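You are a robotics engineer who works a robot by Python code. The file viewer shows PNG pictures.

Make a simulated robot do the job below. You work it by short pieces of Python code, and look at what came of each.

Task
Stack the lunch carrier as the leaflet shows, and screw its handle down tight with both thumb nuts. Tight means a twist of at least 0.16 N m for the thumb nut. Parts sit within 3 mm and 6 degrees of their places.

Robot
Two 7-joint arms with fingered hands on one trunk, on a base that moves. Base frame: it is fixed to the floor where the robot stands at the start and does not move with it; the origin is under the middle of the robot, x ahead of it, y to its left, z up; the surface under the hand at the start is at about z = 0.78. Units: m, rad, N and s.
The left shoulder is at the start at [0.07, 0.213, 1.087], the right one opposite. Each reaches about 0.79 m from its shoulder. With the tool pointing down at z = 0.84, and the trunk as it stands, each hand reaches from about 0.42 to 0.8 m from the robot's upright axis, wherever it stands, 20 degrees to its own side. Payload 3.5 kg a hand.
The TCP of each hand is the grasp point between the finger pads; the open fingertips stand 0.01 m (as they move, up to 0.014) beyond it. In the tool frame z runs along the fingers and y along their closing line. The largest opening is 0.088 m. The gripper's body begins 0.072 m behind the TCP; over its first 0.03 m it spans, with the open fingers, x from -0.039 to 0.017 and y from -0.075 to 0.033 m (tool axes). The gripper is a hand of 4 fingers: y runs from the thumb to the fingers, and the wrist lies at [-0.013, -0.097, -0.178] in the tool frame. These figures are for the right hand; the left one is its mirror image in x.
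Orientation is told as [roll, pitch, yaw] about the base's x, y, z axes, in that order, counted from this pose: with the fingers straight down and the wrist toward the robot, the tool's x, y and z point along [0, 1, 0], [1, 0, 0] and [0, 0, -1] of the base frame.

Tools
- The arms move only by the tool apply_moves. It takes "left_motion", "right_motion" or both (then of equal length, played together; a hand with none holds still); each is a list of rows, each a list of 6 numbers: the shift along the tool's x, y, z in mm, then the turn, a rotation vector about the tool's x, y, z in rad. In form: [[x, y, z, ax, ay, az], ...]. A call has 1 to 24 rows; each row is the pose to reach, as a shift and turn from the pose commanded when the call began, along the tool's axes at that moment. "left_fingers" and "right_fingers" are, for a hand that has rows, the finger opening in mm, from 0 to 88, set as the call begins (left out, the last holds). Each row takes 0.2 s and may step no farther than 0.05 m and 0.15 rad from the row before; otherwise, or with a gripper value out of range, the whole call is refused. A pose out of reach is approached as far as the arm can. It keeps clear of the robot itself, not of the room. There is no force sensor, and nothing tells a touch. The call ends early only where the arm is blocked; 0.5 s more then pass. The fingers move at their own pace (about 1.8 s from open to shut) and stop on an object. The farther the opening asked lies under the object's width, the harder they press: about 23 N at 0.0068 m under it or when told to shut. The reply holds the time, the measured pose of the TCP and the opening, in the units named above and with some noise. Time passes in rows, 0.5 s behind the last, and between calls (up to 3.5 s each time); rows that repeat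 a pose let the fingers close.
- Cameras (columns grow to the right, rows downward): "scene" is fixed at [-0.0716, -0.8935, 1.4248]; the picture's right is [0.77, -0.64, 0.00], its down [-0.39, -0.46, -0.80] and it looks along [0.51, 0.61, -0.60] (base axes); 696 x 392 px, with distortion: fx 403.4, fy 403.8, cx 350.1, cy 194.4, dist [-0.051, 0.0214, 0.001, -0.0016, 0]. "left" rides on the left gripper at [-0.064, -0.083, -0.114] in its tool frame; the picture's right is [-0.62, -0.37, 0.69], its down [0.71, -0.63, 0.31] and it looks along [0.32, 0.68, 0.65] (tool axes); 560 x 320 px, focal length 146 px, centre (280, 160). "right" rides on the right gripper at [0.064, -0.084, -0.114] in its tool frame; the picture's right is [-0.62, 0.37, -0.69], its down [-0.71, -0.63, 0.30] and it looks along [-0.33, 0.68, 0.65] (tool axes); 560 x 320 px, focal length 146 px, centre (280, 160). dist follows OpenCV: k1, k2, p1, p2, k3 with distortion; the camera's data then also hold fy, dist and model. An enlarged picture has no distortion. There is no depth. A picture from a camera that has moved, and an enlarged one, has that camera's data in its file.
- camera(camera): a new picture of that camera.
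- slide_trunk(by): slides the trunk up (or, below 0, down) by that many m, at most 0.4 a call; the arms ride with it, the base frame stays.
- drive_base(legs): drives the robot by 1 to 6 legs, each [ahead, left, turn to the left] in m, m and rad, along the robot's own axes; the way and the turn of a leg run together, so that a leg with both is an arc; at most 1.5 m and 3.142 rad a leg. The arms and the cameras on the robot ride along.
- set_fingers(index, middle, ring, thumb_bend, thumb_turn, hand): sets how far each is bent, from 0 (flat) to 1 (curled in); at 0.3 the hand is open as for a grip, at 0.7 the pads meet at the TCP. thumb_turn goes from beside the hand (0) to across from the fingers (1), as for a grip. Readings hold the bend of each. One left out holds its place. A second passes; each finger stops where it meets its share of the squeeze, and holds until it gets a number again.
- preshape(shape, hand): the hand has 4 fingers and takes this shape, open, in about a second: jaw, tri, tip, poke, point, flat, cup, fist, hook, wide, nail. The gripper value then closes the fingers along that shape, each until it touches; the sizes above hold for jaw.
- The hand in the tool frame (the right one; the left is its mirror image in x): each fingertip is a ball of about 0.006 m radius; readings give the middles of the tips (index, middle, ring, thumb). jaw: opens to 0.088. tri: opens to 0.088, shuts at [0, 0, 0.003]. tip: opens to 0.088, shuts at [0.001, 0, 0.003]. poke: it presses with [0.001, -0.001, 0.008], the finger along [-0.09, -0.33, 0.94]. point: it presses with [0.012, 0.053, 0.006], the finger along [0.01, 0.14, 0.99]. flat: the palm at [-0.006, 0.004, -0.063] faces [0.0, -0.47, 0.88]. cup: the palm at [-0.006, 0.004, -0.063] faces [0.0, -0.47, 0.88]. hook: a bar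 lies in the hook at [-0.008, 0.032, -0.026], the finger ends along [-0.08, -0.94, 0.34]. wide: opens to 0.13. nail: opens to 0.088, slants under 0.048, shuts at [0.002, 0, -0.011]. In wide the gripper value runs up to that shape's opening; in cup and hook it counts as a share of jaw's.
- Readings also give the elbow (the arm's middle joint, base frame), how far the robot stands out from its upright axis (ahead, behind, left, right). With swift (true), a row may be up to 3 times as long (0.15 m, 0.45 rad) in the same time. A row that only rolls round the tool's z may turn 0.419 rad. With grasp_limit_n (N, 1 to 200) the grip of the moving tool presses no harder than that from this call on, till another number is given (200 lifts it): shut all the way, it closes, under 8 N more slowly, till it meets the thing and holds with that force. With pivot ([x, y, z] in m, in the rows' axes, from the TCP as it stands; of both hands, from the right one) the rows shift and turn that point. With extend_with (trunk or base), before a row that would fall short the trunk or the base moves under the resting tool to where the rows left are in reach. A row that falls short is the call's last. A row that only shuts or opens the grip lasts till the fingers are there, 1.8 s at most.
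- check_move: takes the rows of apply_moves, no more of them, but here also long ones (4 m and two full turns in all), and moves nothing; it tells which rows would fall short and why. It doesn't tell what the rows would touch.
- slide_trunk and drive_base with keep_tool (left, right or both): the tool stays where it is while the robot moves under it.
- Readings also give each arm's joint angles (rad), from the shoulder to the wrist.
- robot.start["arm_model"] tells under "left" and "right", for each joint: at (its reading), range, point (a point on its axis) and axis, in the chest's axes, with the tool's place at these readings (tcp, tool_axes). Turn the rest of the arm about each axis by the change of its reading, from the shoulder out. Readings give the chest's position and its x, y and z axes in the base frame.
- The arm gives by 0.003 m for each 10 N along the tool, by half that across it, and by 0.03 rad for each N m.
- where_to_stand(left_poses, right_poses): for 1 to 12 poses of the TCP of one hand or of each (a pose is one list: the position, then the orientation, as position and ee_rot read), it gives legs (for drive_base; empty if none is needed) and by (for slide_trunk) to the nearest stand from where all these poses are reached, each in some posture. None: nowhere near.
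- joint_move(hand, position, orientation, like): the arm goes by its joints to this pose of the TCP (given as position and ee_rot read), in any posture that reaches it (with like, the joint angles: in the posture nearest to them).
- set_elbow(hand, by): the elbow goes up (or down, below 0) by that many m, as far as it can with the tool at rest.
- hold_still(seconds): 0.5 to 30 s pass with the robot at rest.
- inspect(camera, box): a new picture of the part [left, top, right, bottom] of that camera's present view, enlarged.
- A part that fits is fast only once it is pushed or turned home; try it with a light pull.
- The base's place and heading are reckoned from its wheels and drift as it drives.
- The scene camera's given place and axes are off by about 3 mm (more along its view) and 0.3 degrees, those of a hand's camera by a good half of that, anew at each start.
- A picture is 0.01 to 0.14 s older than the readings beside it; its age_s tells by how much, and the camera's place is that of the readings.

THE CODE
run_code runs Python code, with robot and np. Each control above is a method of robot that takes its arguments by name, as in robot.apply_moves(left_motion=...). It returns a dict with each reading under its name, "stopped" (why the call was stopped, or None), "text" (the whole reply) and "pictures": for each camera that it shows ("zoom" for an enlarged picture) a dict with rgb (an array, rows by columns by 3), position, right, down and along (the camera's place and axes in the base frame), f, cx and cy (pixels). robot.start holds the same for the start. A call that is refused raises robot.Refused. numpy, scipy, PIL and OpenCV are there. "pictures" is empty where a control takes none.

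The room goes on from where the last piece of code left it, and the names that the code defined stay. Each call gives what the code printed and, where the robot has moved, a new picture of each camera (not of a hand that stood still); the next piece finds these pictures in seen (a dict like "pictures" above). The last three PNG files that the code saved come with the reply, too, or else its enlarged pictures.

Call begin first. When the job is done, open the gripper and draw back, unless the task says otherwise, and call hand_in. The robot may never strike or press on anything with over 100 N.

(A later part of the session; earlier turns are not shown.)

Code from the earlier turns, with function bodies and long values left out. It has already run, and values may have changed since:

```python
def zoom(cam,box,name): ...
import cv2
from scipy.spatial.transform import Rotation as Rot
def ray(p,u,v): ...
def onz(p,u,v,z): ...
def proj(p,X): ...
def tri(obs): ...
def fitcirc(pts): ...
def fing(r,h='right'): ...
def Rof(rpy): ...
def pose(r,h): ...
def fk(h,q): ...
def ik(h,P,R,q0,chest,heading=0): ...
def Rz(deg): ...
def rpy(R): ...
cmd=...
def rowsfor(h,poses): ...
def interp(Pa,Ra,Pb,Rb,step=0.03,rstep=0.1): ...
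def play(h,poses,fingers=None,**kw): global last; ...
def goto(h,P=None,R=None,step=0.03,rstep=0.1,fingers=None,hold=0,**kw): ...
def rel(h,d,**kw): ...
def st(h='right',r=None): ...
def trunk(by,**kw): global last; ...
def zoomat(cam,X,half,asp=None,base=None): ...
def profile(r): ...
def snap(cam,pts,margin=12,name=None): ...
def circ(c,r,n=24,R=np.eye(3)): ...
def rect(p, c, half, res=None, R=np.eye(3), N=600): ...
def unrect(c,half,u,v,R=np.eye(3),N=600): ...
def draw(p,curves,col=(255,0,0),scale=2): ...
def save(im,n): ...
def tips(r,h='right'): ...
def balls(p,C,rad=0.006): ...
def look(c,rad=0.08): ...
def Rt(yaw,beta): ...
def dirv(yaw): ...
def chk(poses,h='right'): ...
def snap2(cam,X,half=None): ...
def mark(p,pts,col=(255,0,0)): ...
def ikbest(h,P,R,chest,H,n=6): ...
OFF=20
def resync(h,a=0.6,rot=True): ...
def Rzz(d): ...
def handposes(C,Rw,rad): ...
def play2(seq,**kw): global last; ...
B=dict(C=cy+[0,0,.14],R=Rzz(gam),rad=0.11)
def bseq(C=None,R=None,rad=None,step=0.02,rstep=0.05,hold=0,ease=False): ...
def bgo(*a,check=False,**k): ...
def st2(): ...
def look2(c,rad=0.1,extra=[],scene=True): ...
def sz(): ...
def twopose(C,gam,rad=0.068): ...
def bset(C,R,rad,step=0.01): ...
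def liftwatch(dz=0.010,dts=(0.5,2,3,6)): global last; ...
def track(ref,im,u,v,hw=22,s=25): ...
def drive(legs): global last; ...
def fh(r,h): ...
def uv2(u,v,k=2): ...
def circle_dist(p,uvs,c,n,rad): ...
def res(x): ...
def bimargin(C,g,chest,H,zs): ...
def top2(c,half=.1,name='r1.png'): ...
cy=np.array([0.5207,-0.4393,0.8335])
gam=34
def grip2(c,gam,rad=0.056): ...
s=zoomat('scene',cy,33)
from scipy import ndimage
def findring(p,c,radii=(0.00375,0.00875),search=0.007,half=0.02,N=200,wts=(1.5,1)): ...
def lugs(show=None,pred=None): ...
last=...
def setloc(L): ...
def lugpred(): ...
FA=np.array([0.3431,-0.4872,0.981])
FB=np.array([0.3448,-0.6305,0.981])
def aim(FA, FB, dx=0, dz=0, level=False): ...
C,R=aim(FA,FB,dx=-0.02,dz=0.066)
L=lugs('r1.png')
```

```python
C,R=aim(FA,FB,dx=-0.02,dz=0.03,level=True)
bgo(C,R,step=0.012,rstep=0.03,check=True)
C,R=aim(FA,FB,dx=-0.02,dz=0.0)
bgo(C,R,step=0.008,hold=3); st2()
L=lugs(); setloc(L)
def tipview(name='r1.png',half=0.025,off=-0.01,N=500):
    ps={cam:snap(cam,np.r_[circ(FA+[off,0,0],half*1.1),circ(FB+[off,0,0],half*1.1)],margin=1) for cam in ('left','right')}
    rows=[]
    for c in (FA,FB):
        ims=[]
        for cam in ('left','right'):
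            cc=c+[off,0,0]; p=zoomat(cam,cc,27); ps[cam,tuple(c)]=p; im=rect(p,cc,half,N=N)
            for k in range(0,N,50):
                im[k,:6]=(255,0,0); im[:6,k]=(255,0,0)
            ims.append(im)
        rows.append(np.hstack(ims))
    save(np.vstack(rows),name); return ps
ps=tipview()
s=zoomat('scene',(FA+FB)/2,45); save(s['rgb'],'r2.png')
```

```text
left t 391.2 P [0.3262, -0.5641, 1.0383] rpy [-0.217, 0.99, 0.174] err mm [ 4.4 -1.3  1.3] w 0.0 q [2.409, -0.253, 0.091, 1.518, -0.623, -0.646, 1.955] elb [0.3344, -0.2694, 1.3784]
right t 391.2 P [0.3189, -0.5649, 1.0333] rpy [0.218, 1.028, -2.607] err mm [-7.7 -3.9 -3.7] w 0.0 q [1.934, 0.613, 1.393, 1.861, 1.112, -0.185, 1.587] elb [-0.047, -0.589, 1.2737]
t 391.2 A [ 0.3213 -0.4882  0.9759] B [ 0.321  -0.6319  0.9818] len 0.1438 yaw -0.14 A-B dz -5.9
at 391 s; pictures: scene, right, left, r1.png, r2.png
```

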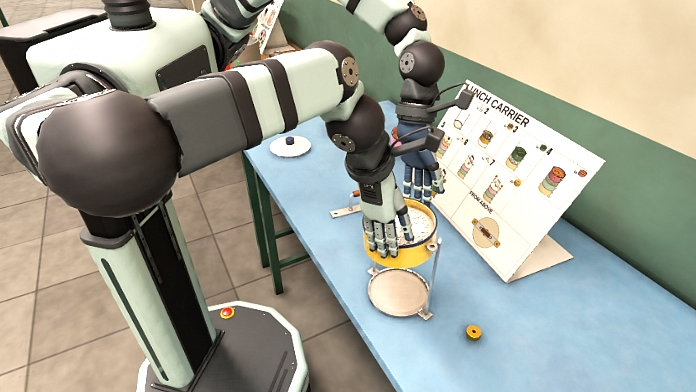

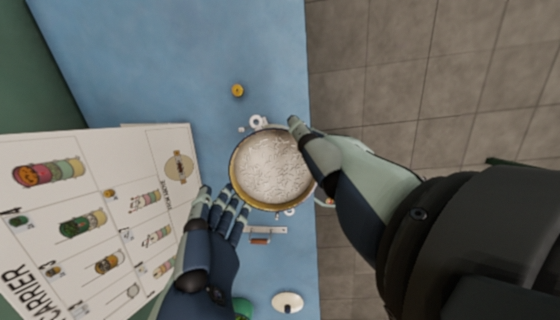

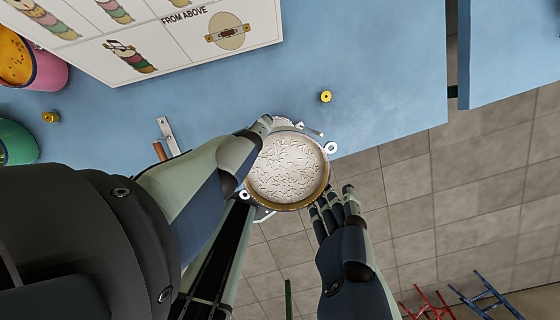

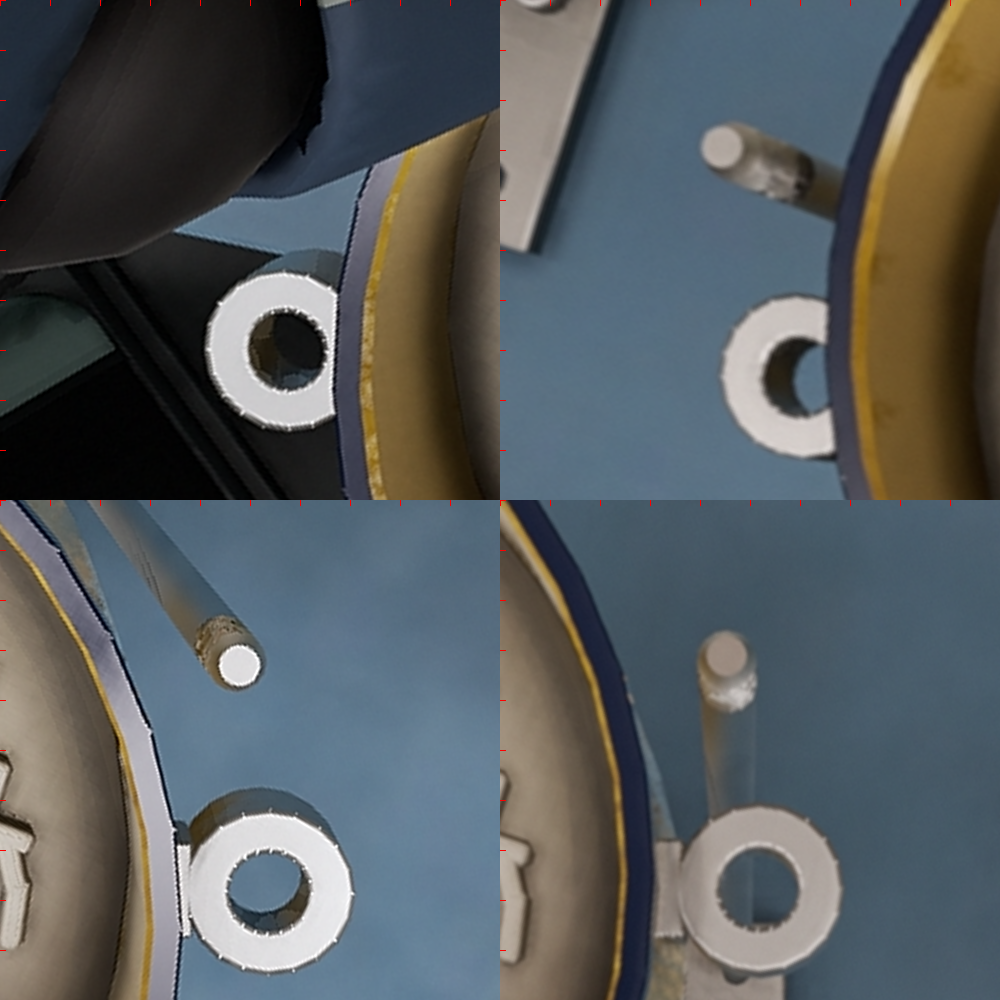

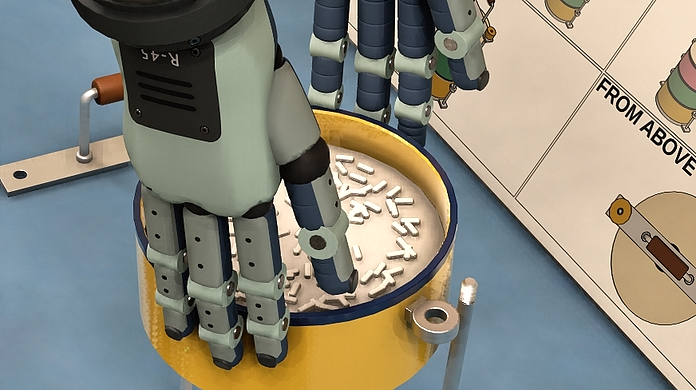

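```python
FA=L[0]+[0.0215,0.0034,0]; FB=L[1]+[0.023,0.0032,0]; FA[2]=FB[2]=L[1][2]
C,R=aim(FA,FB,dx=-0.022,dz=0.013,level=True); bgo(C,R,step=0.005,rstep=0.02)
C,R=aim(FA,FB,dx=0,dz=0.013); bgo(C,R,step=0.005,ease=True,hold=3); st2(); print(fh(last,'left'),fh(last,'right'))
L=lugs(); setloc(L); print(FA,FB)
ps=tipview(off=0,half=0.02,N=400)
s=zoomat('scene',FB,33); save(s['rgb'],'r2.png')
```

```text
left t 395.4 P [0.3498, -0.5616, 1.0526] rpy [-0.142, 0.984, 0.243] err mm [ 5.7  0.2 -0.2] w 0.0001 q [2.396, -0.199, 0.08, 1.447, -0.632, -0.768, 1.969] elb [0.3535, -0.2685, 1.3788]
right t 395.4 P [0.3412, -0.5639, 1.0499] rpy [0.156, 1.052, -2.651] err mm [-7.6 -3.9 -3. ] w 0.0 q [1.951, 0.543, 1.4, 1.745, 1.108, -0.269, 1.567] elb [-0.0291, -0.5817, 1.2831]
[58.4 58.6 58.1] [61.2 59.2 61.1]
t 395.4 A [ 0.3433 -0.483   0.9901] B [ 0.3462 -0.6262  0.9976] len 0.1434 yaw 1.16 A-B dz -7.6
[ 0.3428 -0.4848  0.9818] [ 0.344  -0.6287  0.9818]
at 395 s; pictures: scene, right, left, r1.png, r2.png
```

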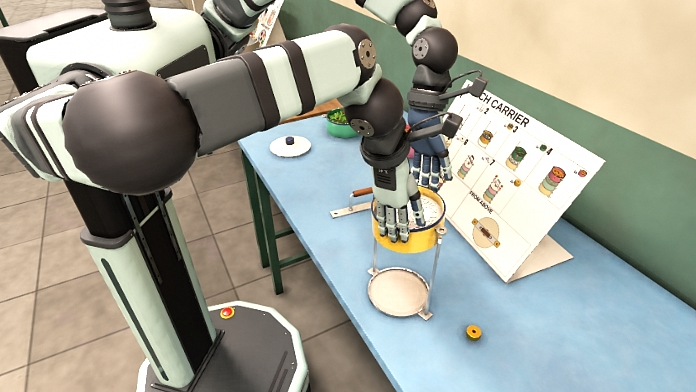

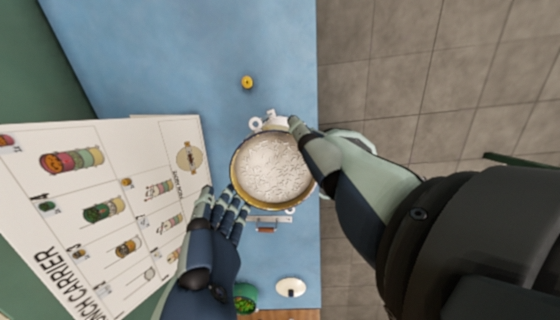

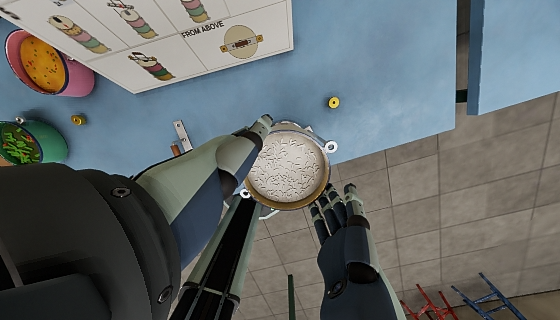

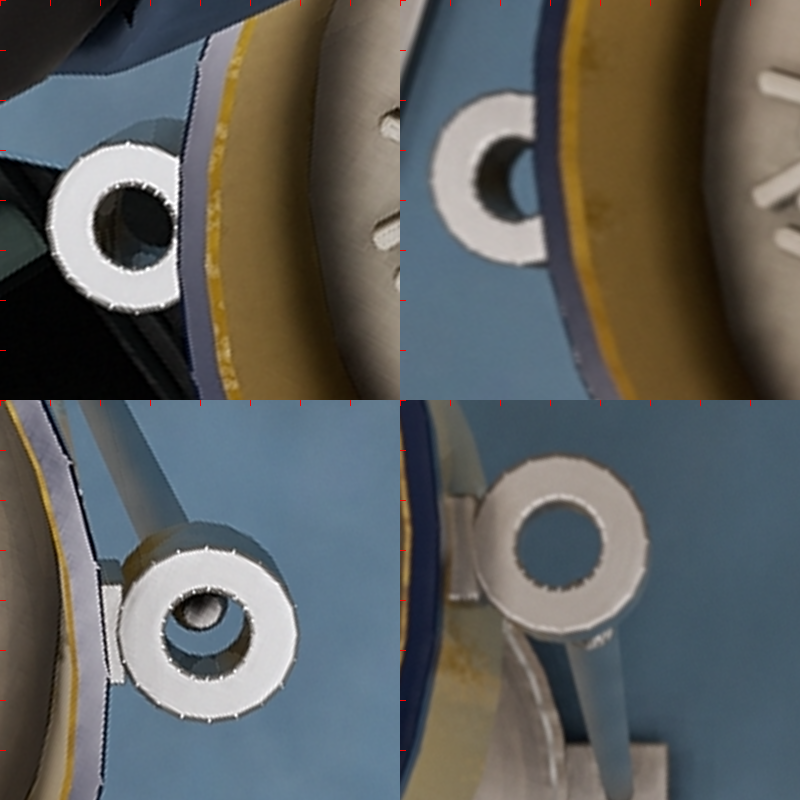

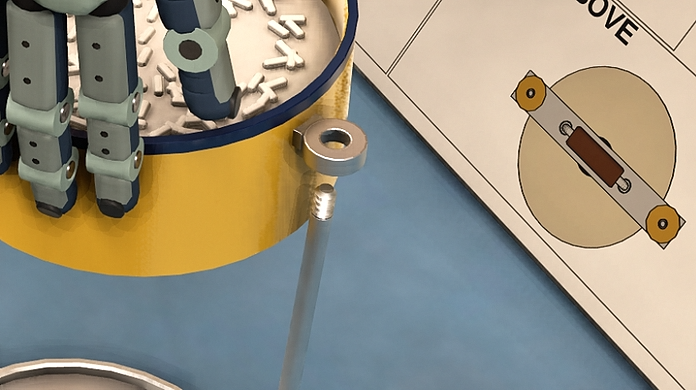

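```python
FA=FA+[-0.001,0.0003,0]; FB=FB+[-0.0011,0.0003,0]
C,R=aim(FA,FB,dx=0,dz=0.0125); bgo(C,R,step=0.002,hold=2); st2(); print(fh(last,'left'),fh(last,'right'))
L=lugs(); setloc(L); print((L[0]-FA)*1000,(L[1]-FB)*1000)
ps=tipview(off=0,half=0.02,N=400)
s=zoomat('scene',FB,33); save(s['rgb'],'r2.png')
```

```text
left t 396.4 P [0.3467, -0.5623, 1.0536] rpy [-0.14, 0.981, 0.237] err mm [5.  1.4 0.4] w 0.0001 q [2.393, -0.204, 0.086, 1.436, -0.63, -0.775, 1.97] elb [0.3518, -0.268, 1.3787]
right t 396.4 P [0.3384, -0.5649, 1.0501] rpy [0.143, 1.05, -2.672] err mm [-8.  -2.9 -3.3] w 0.0 q [1.955, 0.548, 1.4, 1.751, 1.115, -0.271, 1.578] elb [-0.029, -0.5826, 1.2816]
[58.4 58.6 58.4] [61.2 58.5 61.1]
t 396.4 A [ 0.3436 -0.4849  0.9874] B [ 0.3426 -0.6272  1.0014] len 0.1429 yaw -0.37 A-B dz -14.0
[ 1.737  -0.3785  5.5957] [-0.2263  1.2134 19.6279]
at 396 s; pictures: scene, right, r1.png, r2.png
```

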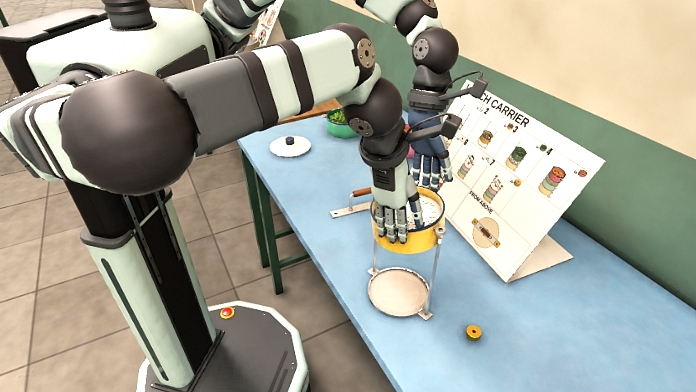

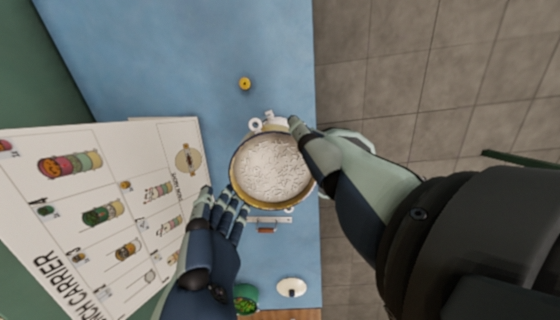

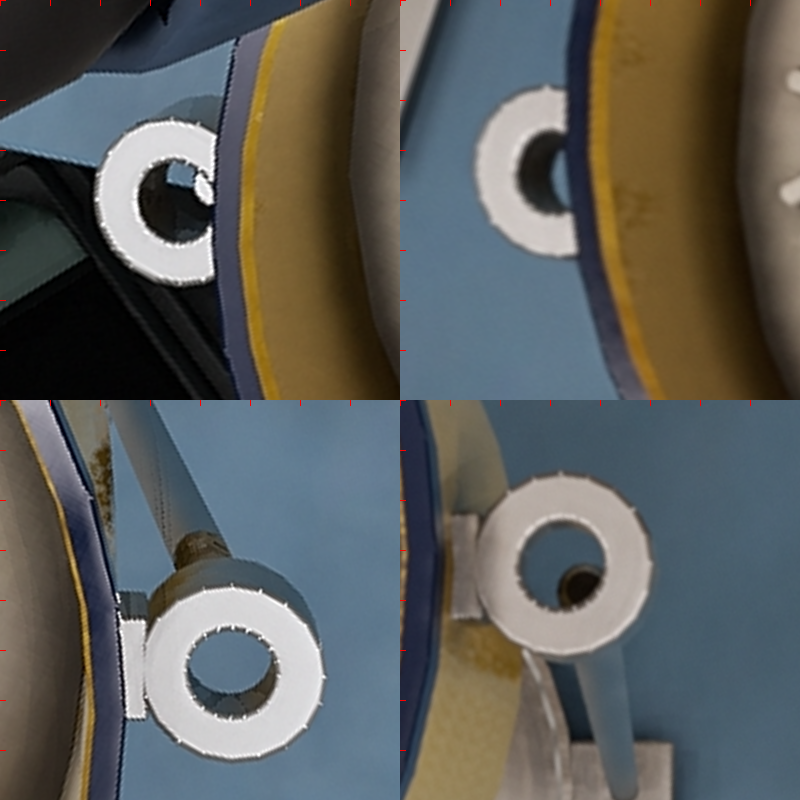

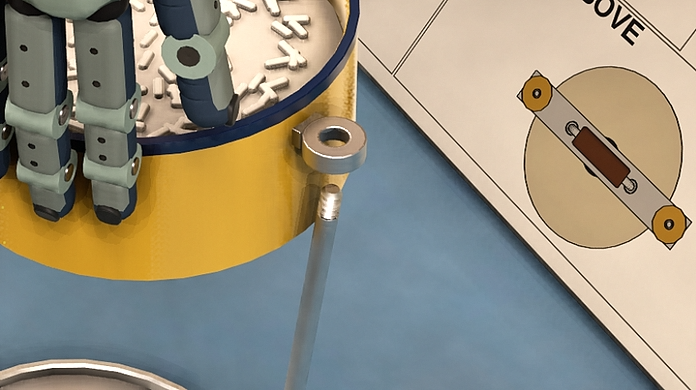

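```python
C,R=aim(FA,FB,dx=0,dz=0.010); bgo(C,R,step=0.002)
bgo(B['C']-[0,0,.022],step=0.002,hold=2); st2(); print(fh(last,'left'),fh(last,'right'))
L=lugs(); setloc(L); print((L[0]-FA)*1000,(L[1]-FB)*1000)
ps=tipview(off=0,half=0.02,N=400)
s=zoomat('scene',FB,33); save(s['rgb'],'r2.png')
```

```text
left t 400.5 P [0.3462, -0.5628, 1.0288] rpy [-0.145, 0.98, 0.246] err mm [5.2 1.3 0.2] w 0.0001 q [2.353, -0.223, 0.073, 1.459, -0.606, -0.709, 1.948] elb [0.3517, -0.275, 1.3722]
right t 400.5 P [0.3385, -0.5647, 1.0255] rpy [0.146, 1.05, -2.657] err mm [-7.2 -2.4 -3.3] w 0.0 q [1.883, 0.559, 1.405, 1.752, 1.098, -0.216, 1.536] elb [-0.027, -0.5883, 1.2681]
[58.4 58.6 58.4] [61.2 58.5 61.1]
t 400.5 A [ 0.3402 -0.4888  0.9758] B [ 0.3447 -0.629   0.963 ] len 0.1408 yaw 1.84 A-B dz 12.7
[-1.6409 -4.2756 -6.0462] [  1.8192  -0.5796 -18.7636]
at 401 s; pictures: scene, right, left, r1.png, r2.png
```

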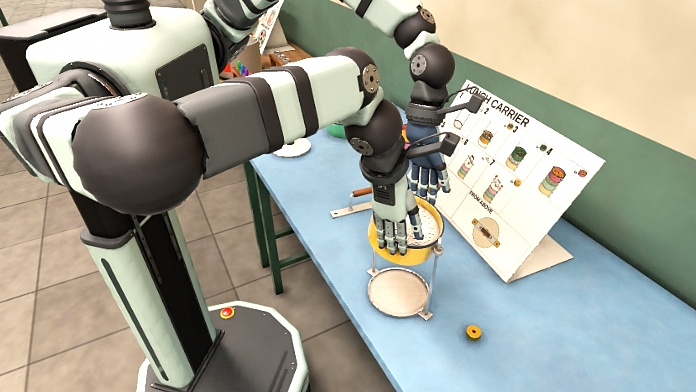

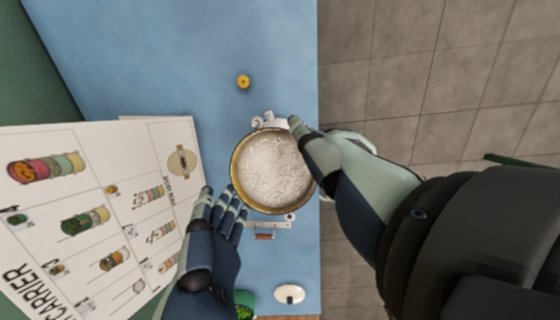

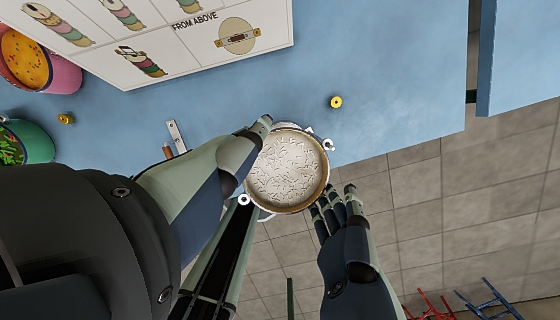

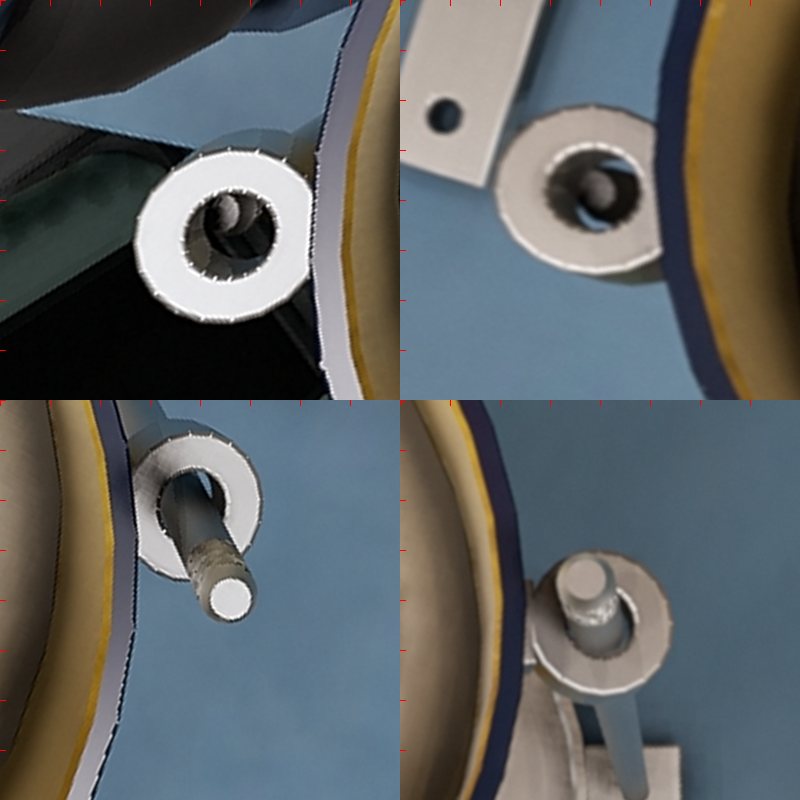

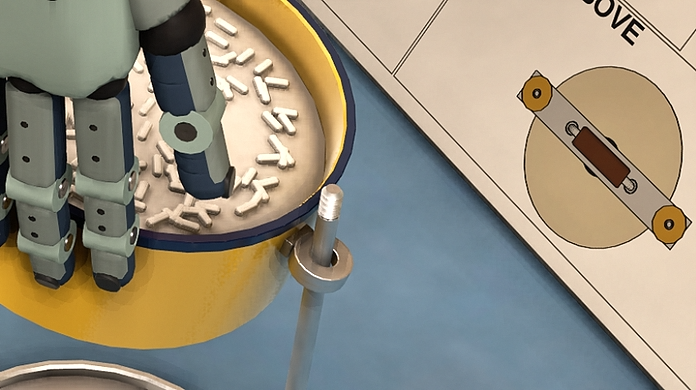

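```python
piv=np.array([0.342,-0.487,0.982])
axis=np.array([1.,0,0])
Rr=Rot.from_rotvec(-np.radians(5.5)*axis).as_matrix()
print('B end rises by',(Rr@np.array([0,-.144,0]))[2])
bgo(piv+Rr@(B['C']-piv)+[0,0.0005,0],Rr@B['R'],step=0.0015,rstep=0.015,hold=3); st2()
ps=tipview('r1.png',off=0,half=0.02,N=400)
s=zoomat('scene',(FA+FB)/2,45); save(s['rgb'],'r2.png')
```

```text
B end rises by 0.013801788362912253
left t 402.6 P [0.3469, -0.5566, 1.0356] rpy [-0.311, 1.003, 0.106] err mm [ 5.9  2.2 -0.2] w 0.0001 q [2.407, -0.211, 0.058, 1.569, -0.616, -0.578, 1.88] elb [0.3477, -0.2669, 1.3854]
right t 402.6 P [0.3389, -0.5602, 1.0332] rpy [0.3, 1.003, -2.521] err mm [-6.8 -3.2 -2.6] w 0.0 q [1.922, 0.539, 1.4, 1.82, 1.121, -0.134, 1.583] elb [-0.0239, -0.5845, 1.2743]
at 403 s; pictures: scene, right, left, r1.png, r2.png
```

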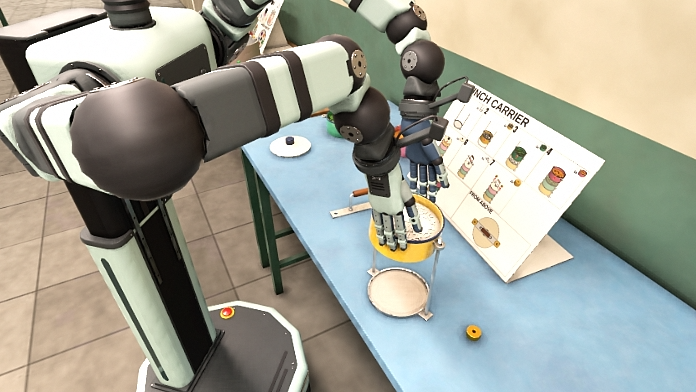

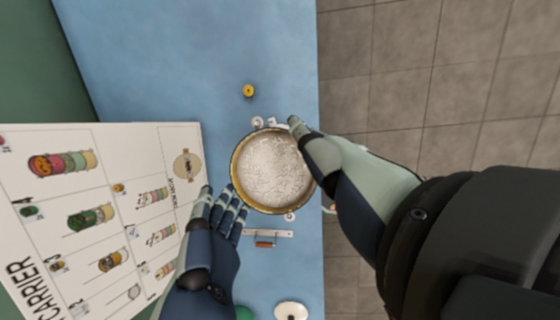

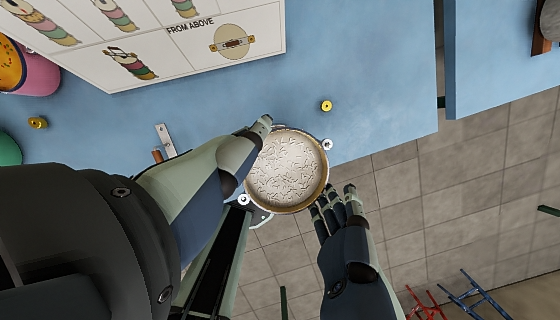

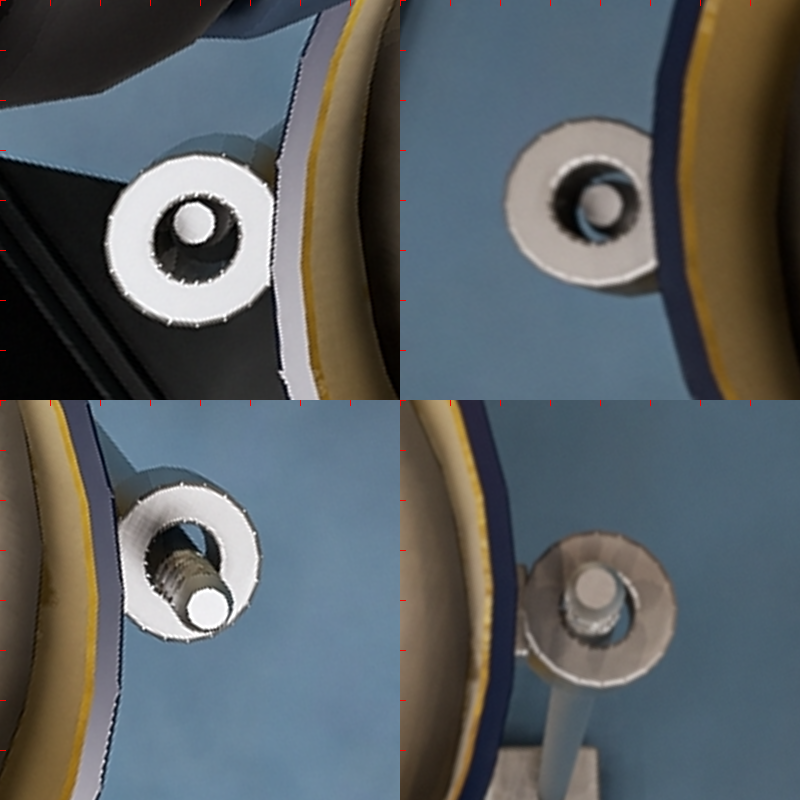

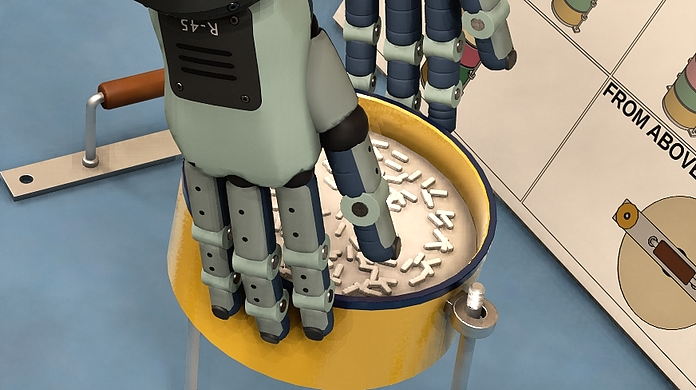

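```python
piv=(FA+FB)/2
Rr=Rot.from_rotvec(-np.radians(2)*axis).as_matrix()
bgo(piv+Rr@(B['C']-piv)+[0,0,-0.004],Rr@B['R'],step=0.0015,rstep=0.012)
bgo(B['C']-[0,0,.016],step=0.002,hold=2); st2()
o=top2(B['C'],half=0.1,name='r1.png')
s=zoomat('scene',(FA+FB)/2-[0,0,.03],50); save(s['rgb'],'r2.png')
```

```text
left t 406.2 P [0.3466, -0.5576, 1.0189] rpy [-0.38, 0.993, 0.041] err mm [ 5.6 -0.7  3.1] w 0.0001 q [2.384, -0.225, 0.047, 1.606, -0.602, -0.489, 1.829] elb [0.3471, -0.2658, 1.3786]
right t 406.2 P [0.3388, -0.5577, 1.0172] rpy [0.363, 0.973, -2.472] err mm [-6.9 -2.6  1.4] w 0.0 q [1.901, 0.524, 1.372, 1.85, 1.107, -0.056, 1.597] elb [-0.02, -0.5872, 1.2692]
at 406 s; pictures: scene, right, left, r1.png, r2.png
```

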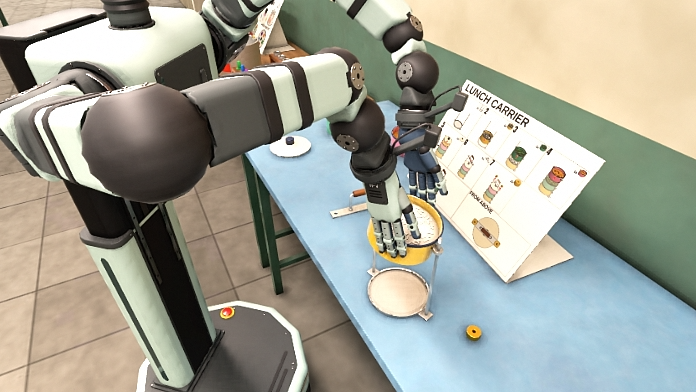

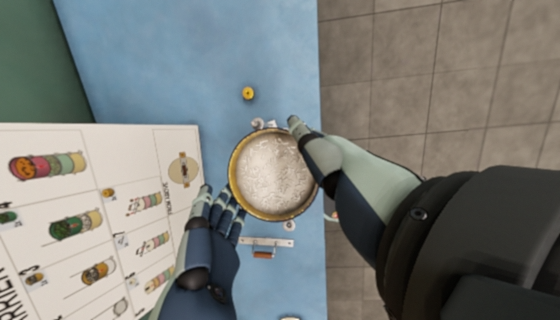

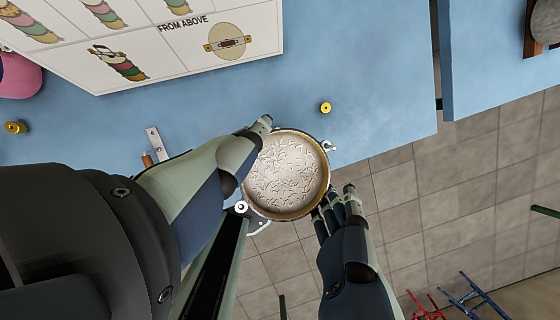

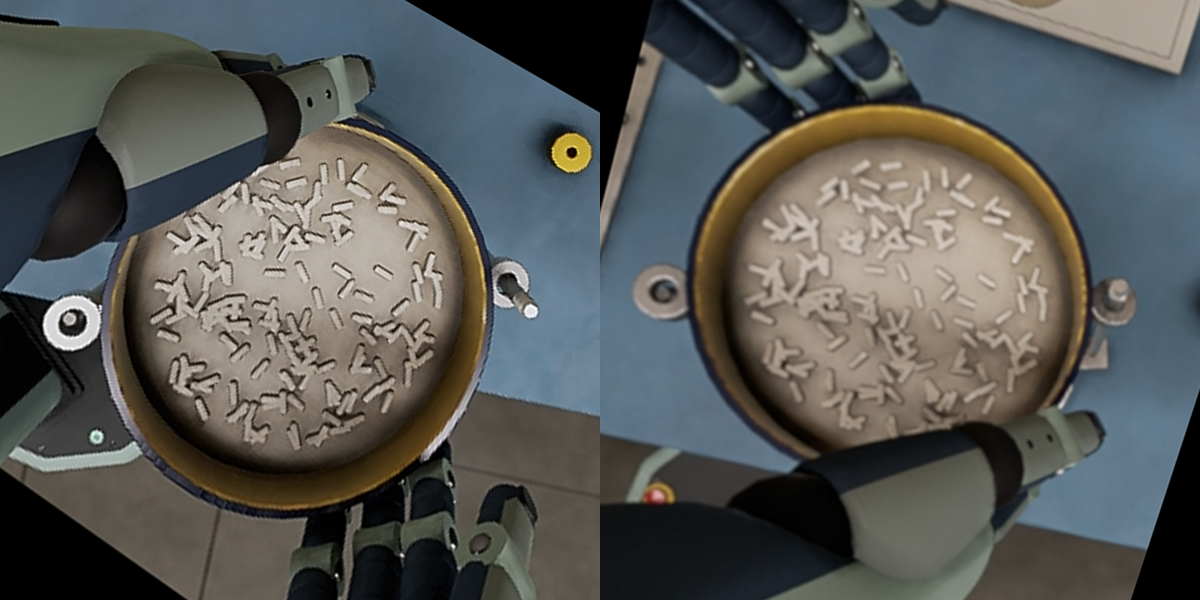

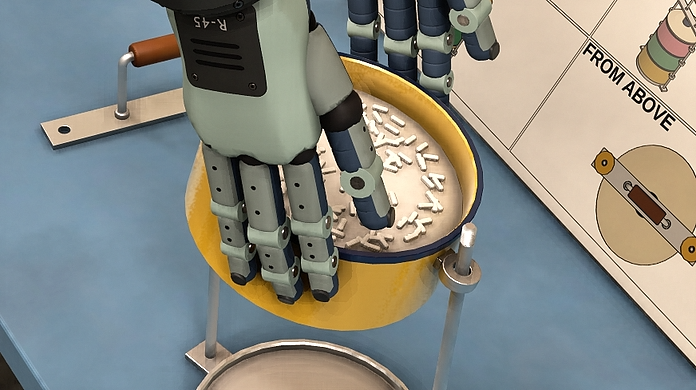

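```python
bgo(B['C']+[0,0.001,.005],step=0.002)
piv=np.array([0.342,-0.486,0.982])
Rr=Rot.from_rotvec(-np.radians(4)*axis).as_matrix()
bgo(piv+Rr@(B['C']-piv)+[0,0.0005,0.001],Rr@B['R'],step=0.0015,rstep=0.015,hold=4); st2(); print(fh(last,'left'),fh(last,'right'))
ps=tipview('r1.png',off=0,half=0.02,N=400)
s=zoomat('scene',(FA+FB)/2,45); save(s['rgb'],'r2.png')
```

```text
left t 409.4 P [0.3459, -0.5515, 1.0264] rpy [-0.506, 1.007, -0.065] err mm [ 4.9  1.  -0.2] w 0.0001 q [2.419, -0.206, 0.042, 1.684, -0.618, -0.398, 1.778] elb [0.3467, -0.2621, 1.3831]
right t 409.4 P [0.338, -0.554, 1.0265] rpy [0.449, 0.934, -2.403] err mm [-7.7 -3.2  0.1] w 0.0 q [1.936, 0.508, 1.372, 1.901, 1.131, -0.007, 1.642] elb [-0.0171, -0.5818, 1.2777]
[58.4 59.7 60.3] [61.2 58.6 58.7]
at 409 s; pictures: scene, right, left, r1.png, r2.png
```

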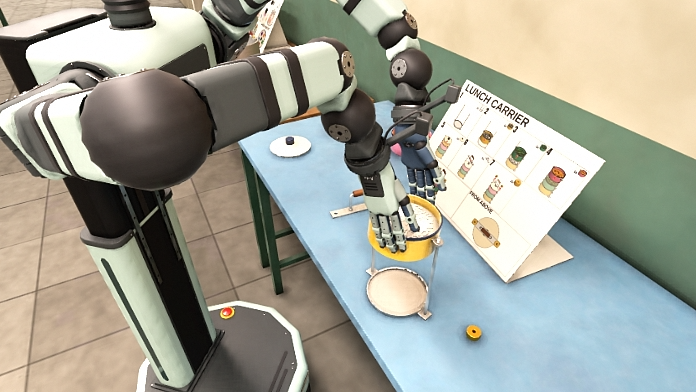

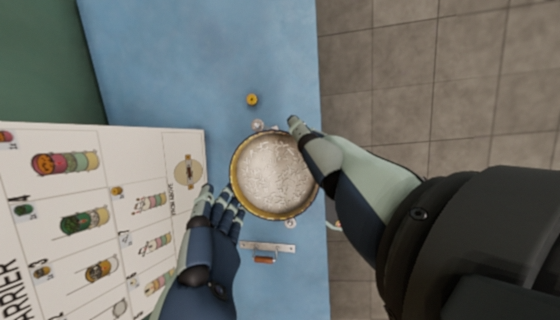

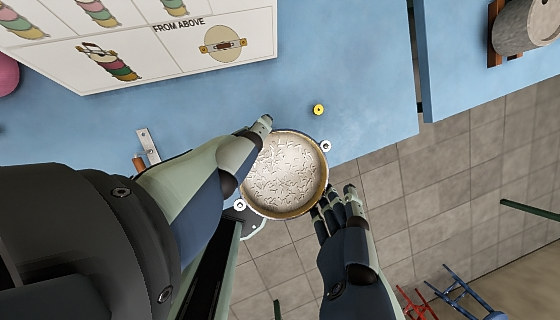

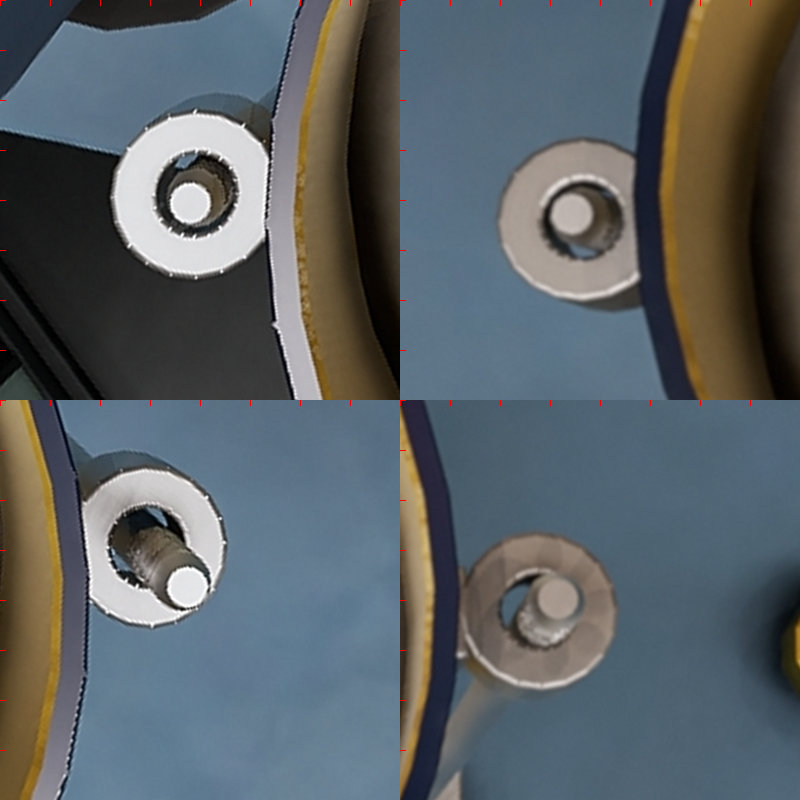

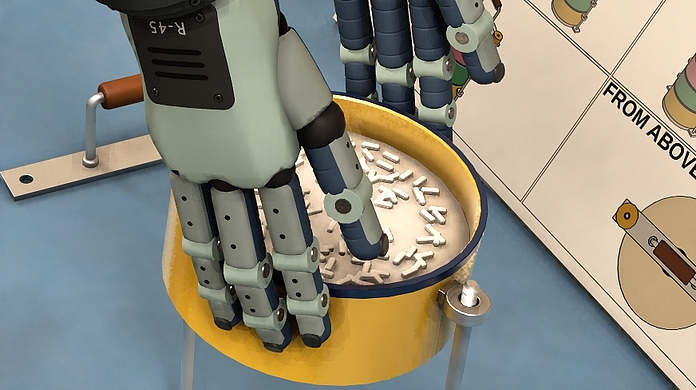

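```python
def handpts(h):
    s=1 if h=='right' else -1
    ax=np.array([0,.6046,.7965]); e1=np.array([1.,0,0]); e2=np.cross(ax,e1); f0=np.array([-.013*s,-.0446,-.109])
    pts=[f0-ax*d+0.042*(np.cos(a)*e1+np.sin(a)*e2) for d in (0,.03,.06) for a in np.arange(16)*np.pi/8]
    pts+=[f0+ax*d+e1*x+e2*y for d in (.02,.05) for x in (-.03,.03) for y in (-.02,.02)]
    cam=np.array([.064*s,-.084,-.114]); pts+=[cam+np.array([x,y,z]) for x in (-.018,.018) for y in (-.018,.018) for z in (-.02,.01)]
    return np.array(pts)
def clearance(hp,rods):
    out={}
    for h in hp:
        X=hp[h][0]+handpts(h)@hp[h][1].T
        out[h]=[round(float(np.min(np.hypot(np.linalg.norm(X[:,:2]-r[:2],axis=1),np.maximum(0,X[:,2]-r[2]))))-.003,3) for r in rods]
    return out
FA=FA+[0,0.002,0]; FB=FB+[0,0.003,0]
print(clearance(handposes(B['C']-[0,0,.145],B['R'],0.064),[FA,FB]),clearance(handposes(B['C']-[0,0,.145],B['R'],0.08),[FA,FB]))
bgo(B['C']+[0,-0.0007,-.010],step=0.002)
bgo(B['C']+[0,0,-.02],step=0.004,hold=2); st2()
o=top2(B['C'],half=0.1,name='r1.png')
s=zoomat('scene',(FA+FB)/2-[0,0,.07],65); save(s['rgb'],'r2.png')
```

```text
{'left': [0.017, 0.093], 'right': [0.059, 0.043]} {'left': [0.032, 0.105], 'right': [0.075, 0.055]}
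left t 413.1 P [0.3454, -0.5532, 0.995] rpy [-0.508, 1.01, -0.066] err mm [ 4.4  0.  -1.6] w 0.0001 q [2.347, -0.215, 0.04, 1.677, -0.597, -0.342, 1.747] elb [0.353, -0.2778, 1.3702]
right t 413.1 P [0.3392, -0.5555, 0.9943] rpy [0.451, 0.934, -2.398] err mm [-6.5 -4.  -2.1] w 0.0 q [1.878, 0.506, 1.328, 1.902, 1.079, 0.063, 1.621] elb [-0.0137, -0.5848, 1.2628]
at 413 s; pictures: scene, right, left, r1.png, r2.png
```

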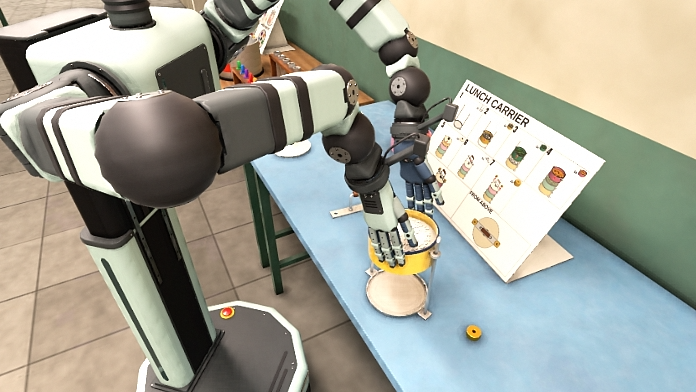

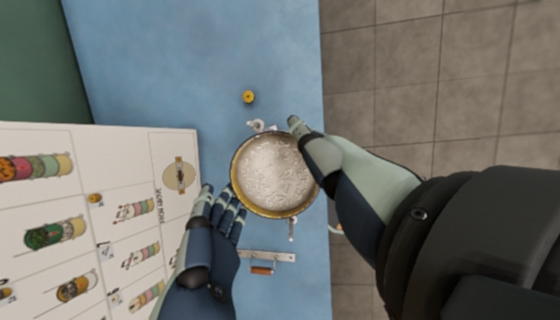

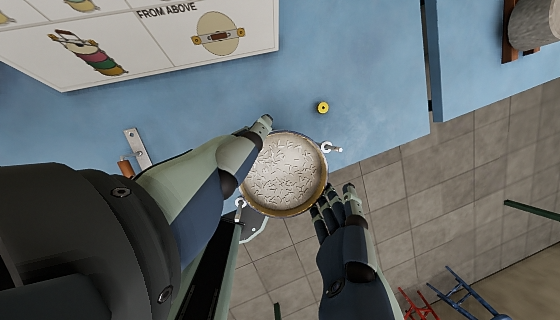

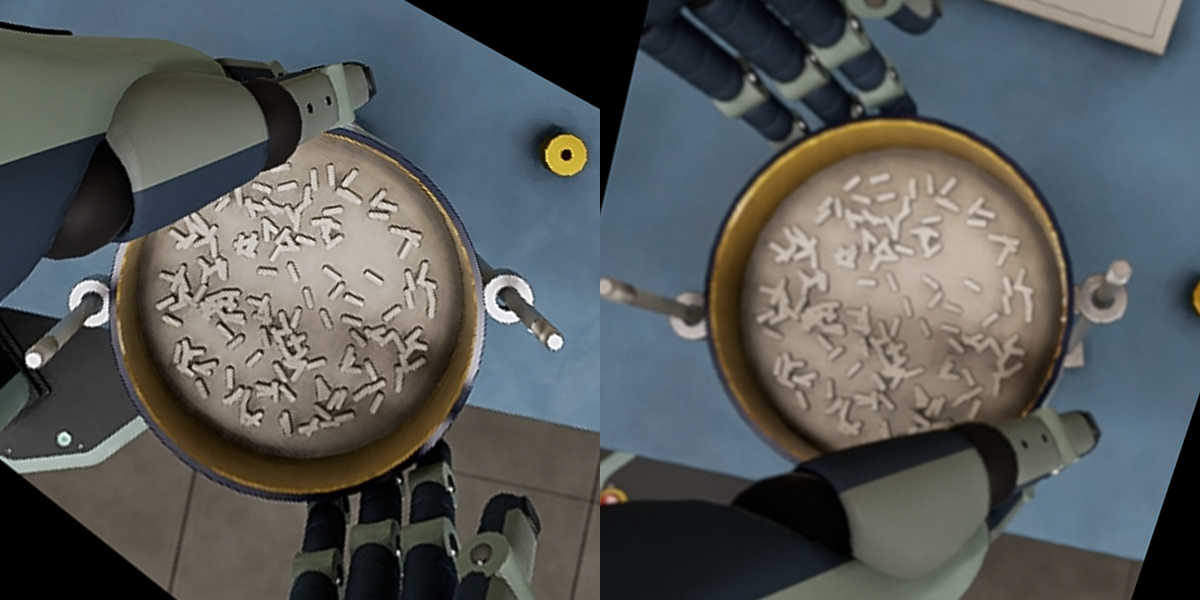

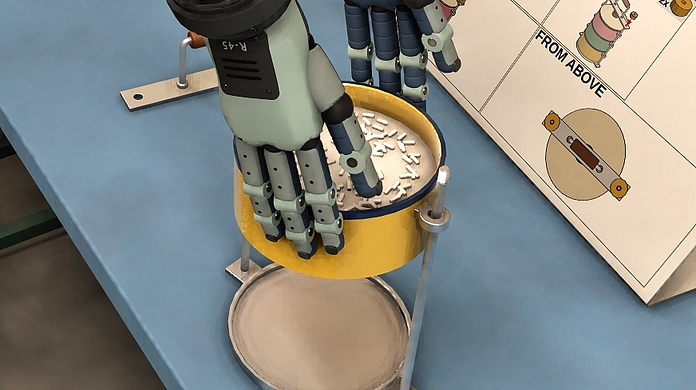

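```python
def zerr(): return [round((pose(last,h)[0][2]-cmd[h][0][2])*1000,1) for h in ('left','right')]
def lower(total,chunk=0.025,step=0.005,lim=2.0):
    done=0
    while done<total-1e-6:
        d=min(chunk,total-done); bgo(B['C']-[0,0,d],step=step); done+=d
        e=zerr(); print(round(done,4),B['C'][2].round(4),e,end=' | ')
        if np.mean(e)>lim: print('RESIST'); return False
    return True
lower(0.095)
last=robot.hold_still(seconds=0.5); st2()
s=zoomat('scene',np.array([.342,-.55,.82]),40); save(s['rgb'],'r2.png')
o=top2(B['C'],half=0.1,name='r1.png')
```

```text
0.025 0.9251 [np.float64(0.2), np.float64(-2.5)] | 0.05 0.9001 [np.float64(-0.6), np.float64(-2.5)] | 0.075 0.8751 [np.float64(-1.5), np.float64(-1.7)] | 0.095 0.8551 [np.float64(-0.6), np.float64(-1.4)] | left t 419.4 P [0.3478, -0.5534, 0.9009] rpy [-0.509, 1.004, -0.064] err mm [ 6.8 -0.2 -0.7] w 0.0001 q [2.096, -0.199, 0.061, 1.604, -0.487, -0.202, 1.634] elb [0.3789, -0.3034, 1.3045]
right t 419.4 P [0.3387, -0.5526, 0.9001] rpy [0.449, 0.931, -2.397] err mm [-7.  -1.1 -1.3] w 0.0 q [1.679, 0.483, 1.232, 1.841, 0.93, 0.246, 1.515] elb [-0.0002, -0.5923, 1.2055]
at 419 s; pictures: scene, right, left, r2.png, r1.png
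```

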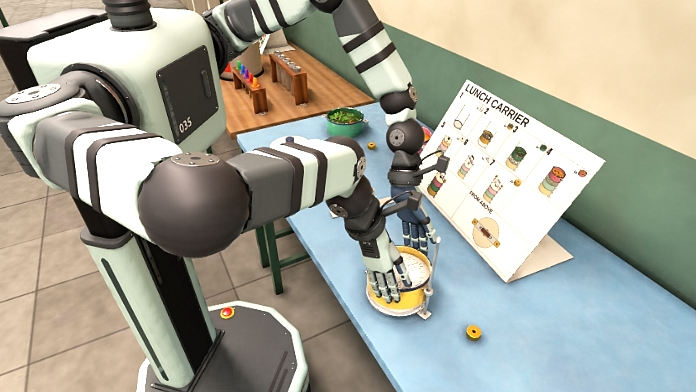

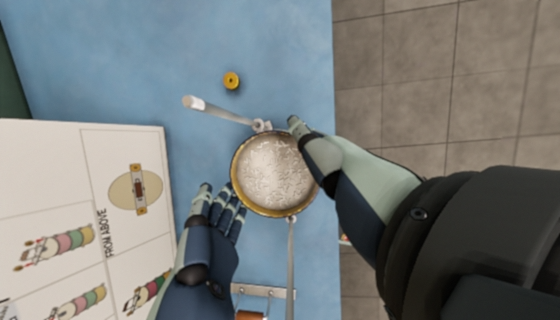

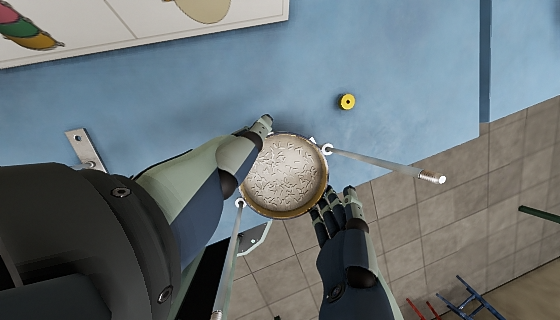

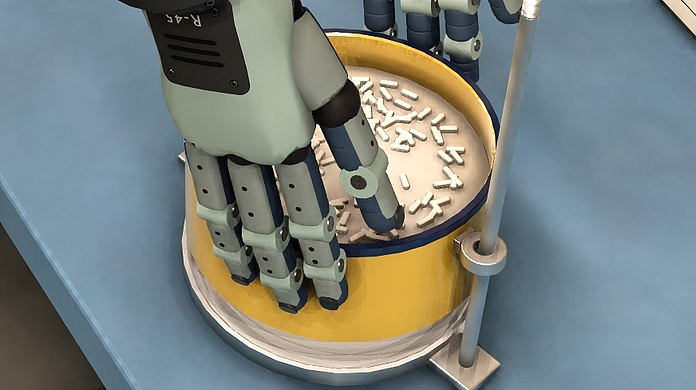

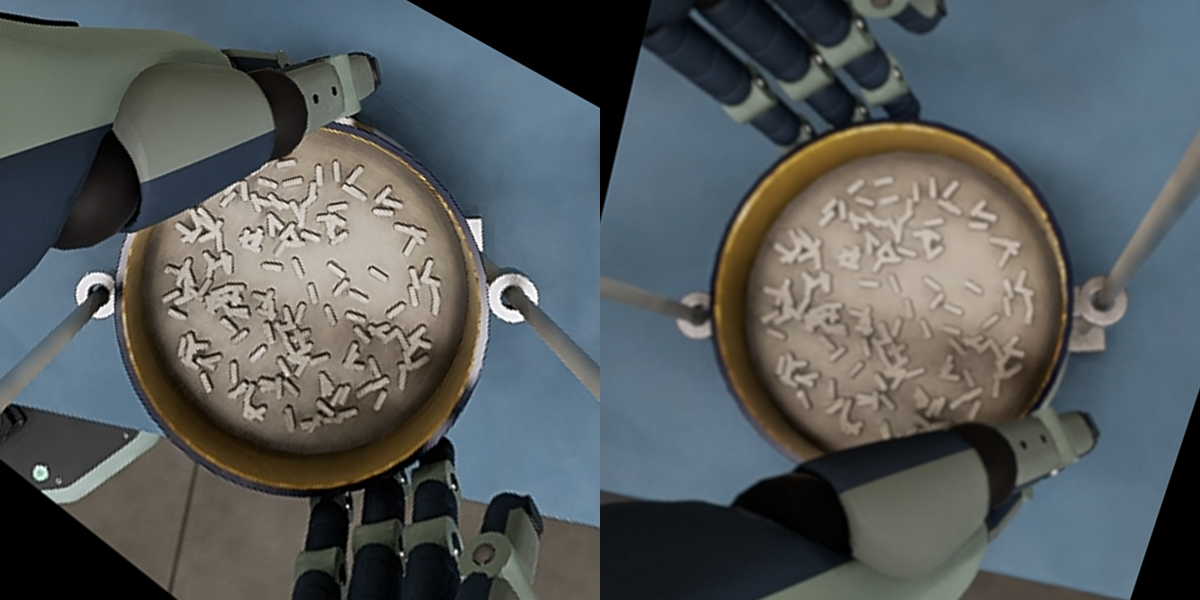

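```python
def zerr(): return [float(round((pose(last,h)[0][2]-cmd[h][0][2])*1000,1)) for h in ('left','right')]
lower(0.012,chunk=0.012,step=0.003,lim=0.8)
lower(0.012,chunk=0.003,step=0.003,lim=0.6)
s=zoomat('scene',np.array([.342,-.55,.82]),40); save(s['rgb'],'r2.png')
```

```text
0.012 0.8431 [-1.4, -1.7] | 0.003 0.8401 [-0.1, -2.7] | 0.006 0.8371 [1.5, -1.8] | 0.009 0.8341 [1.5, -0.7] | 0.012 0.8311 [2.1, 0.1] | RESIST
at 423 s; pictures: scene, right, left, r2.png
```

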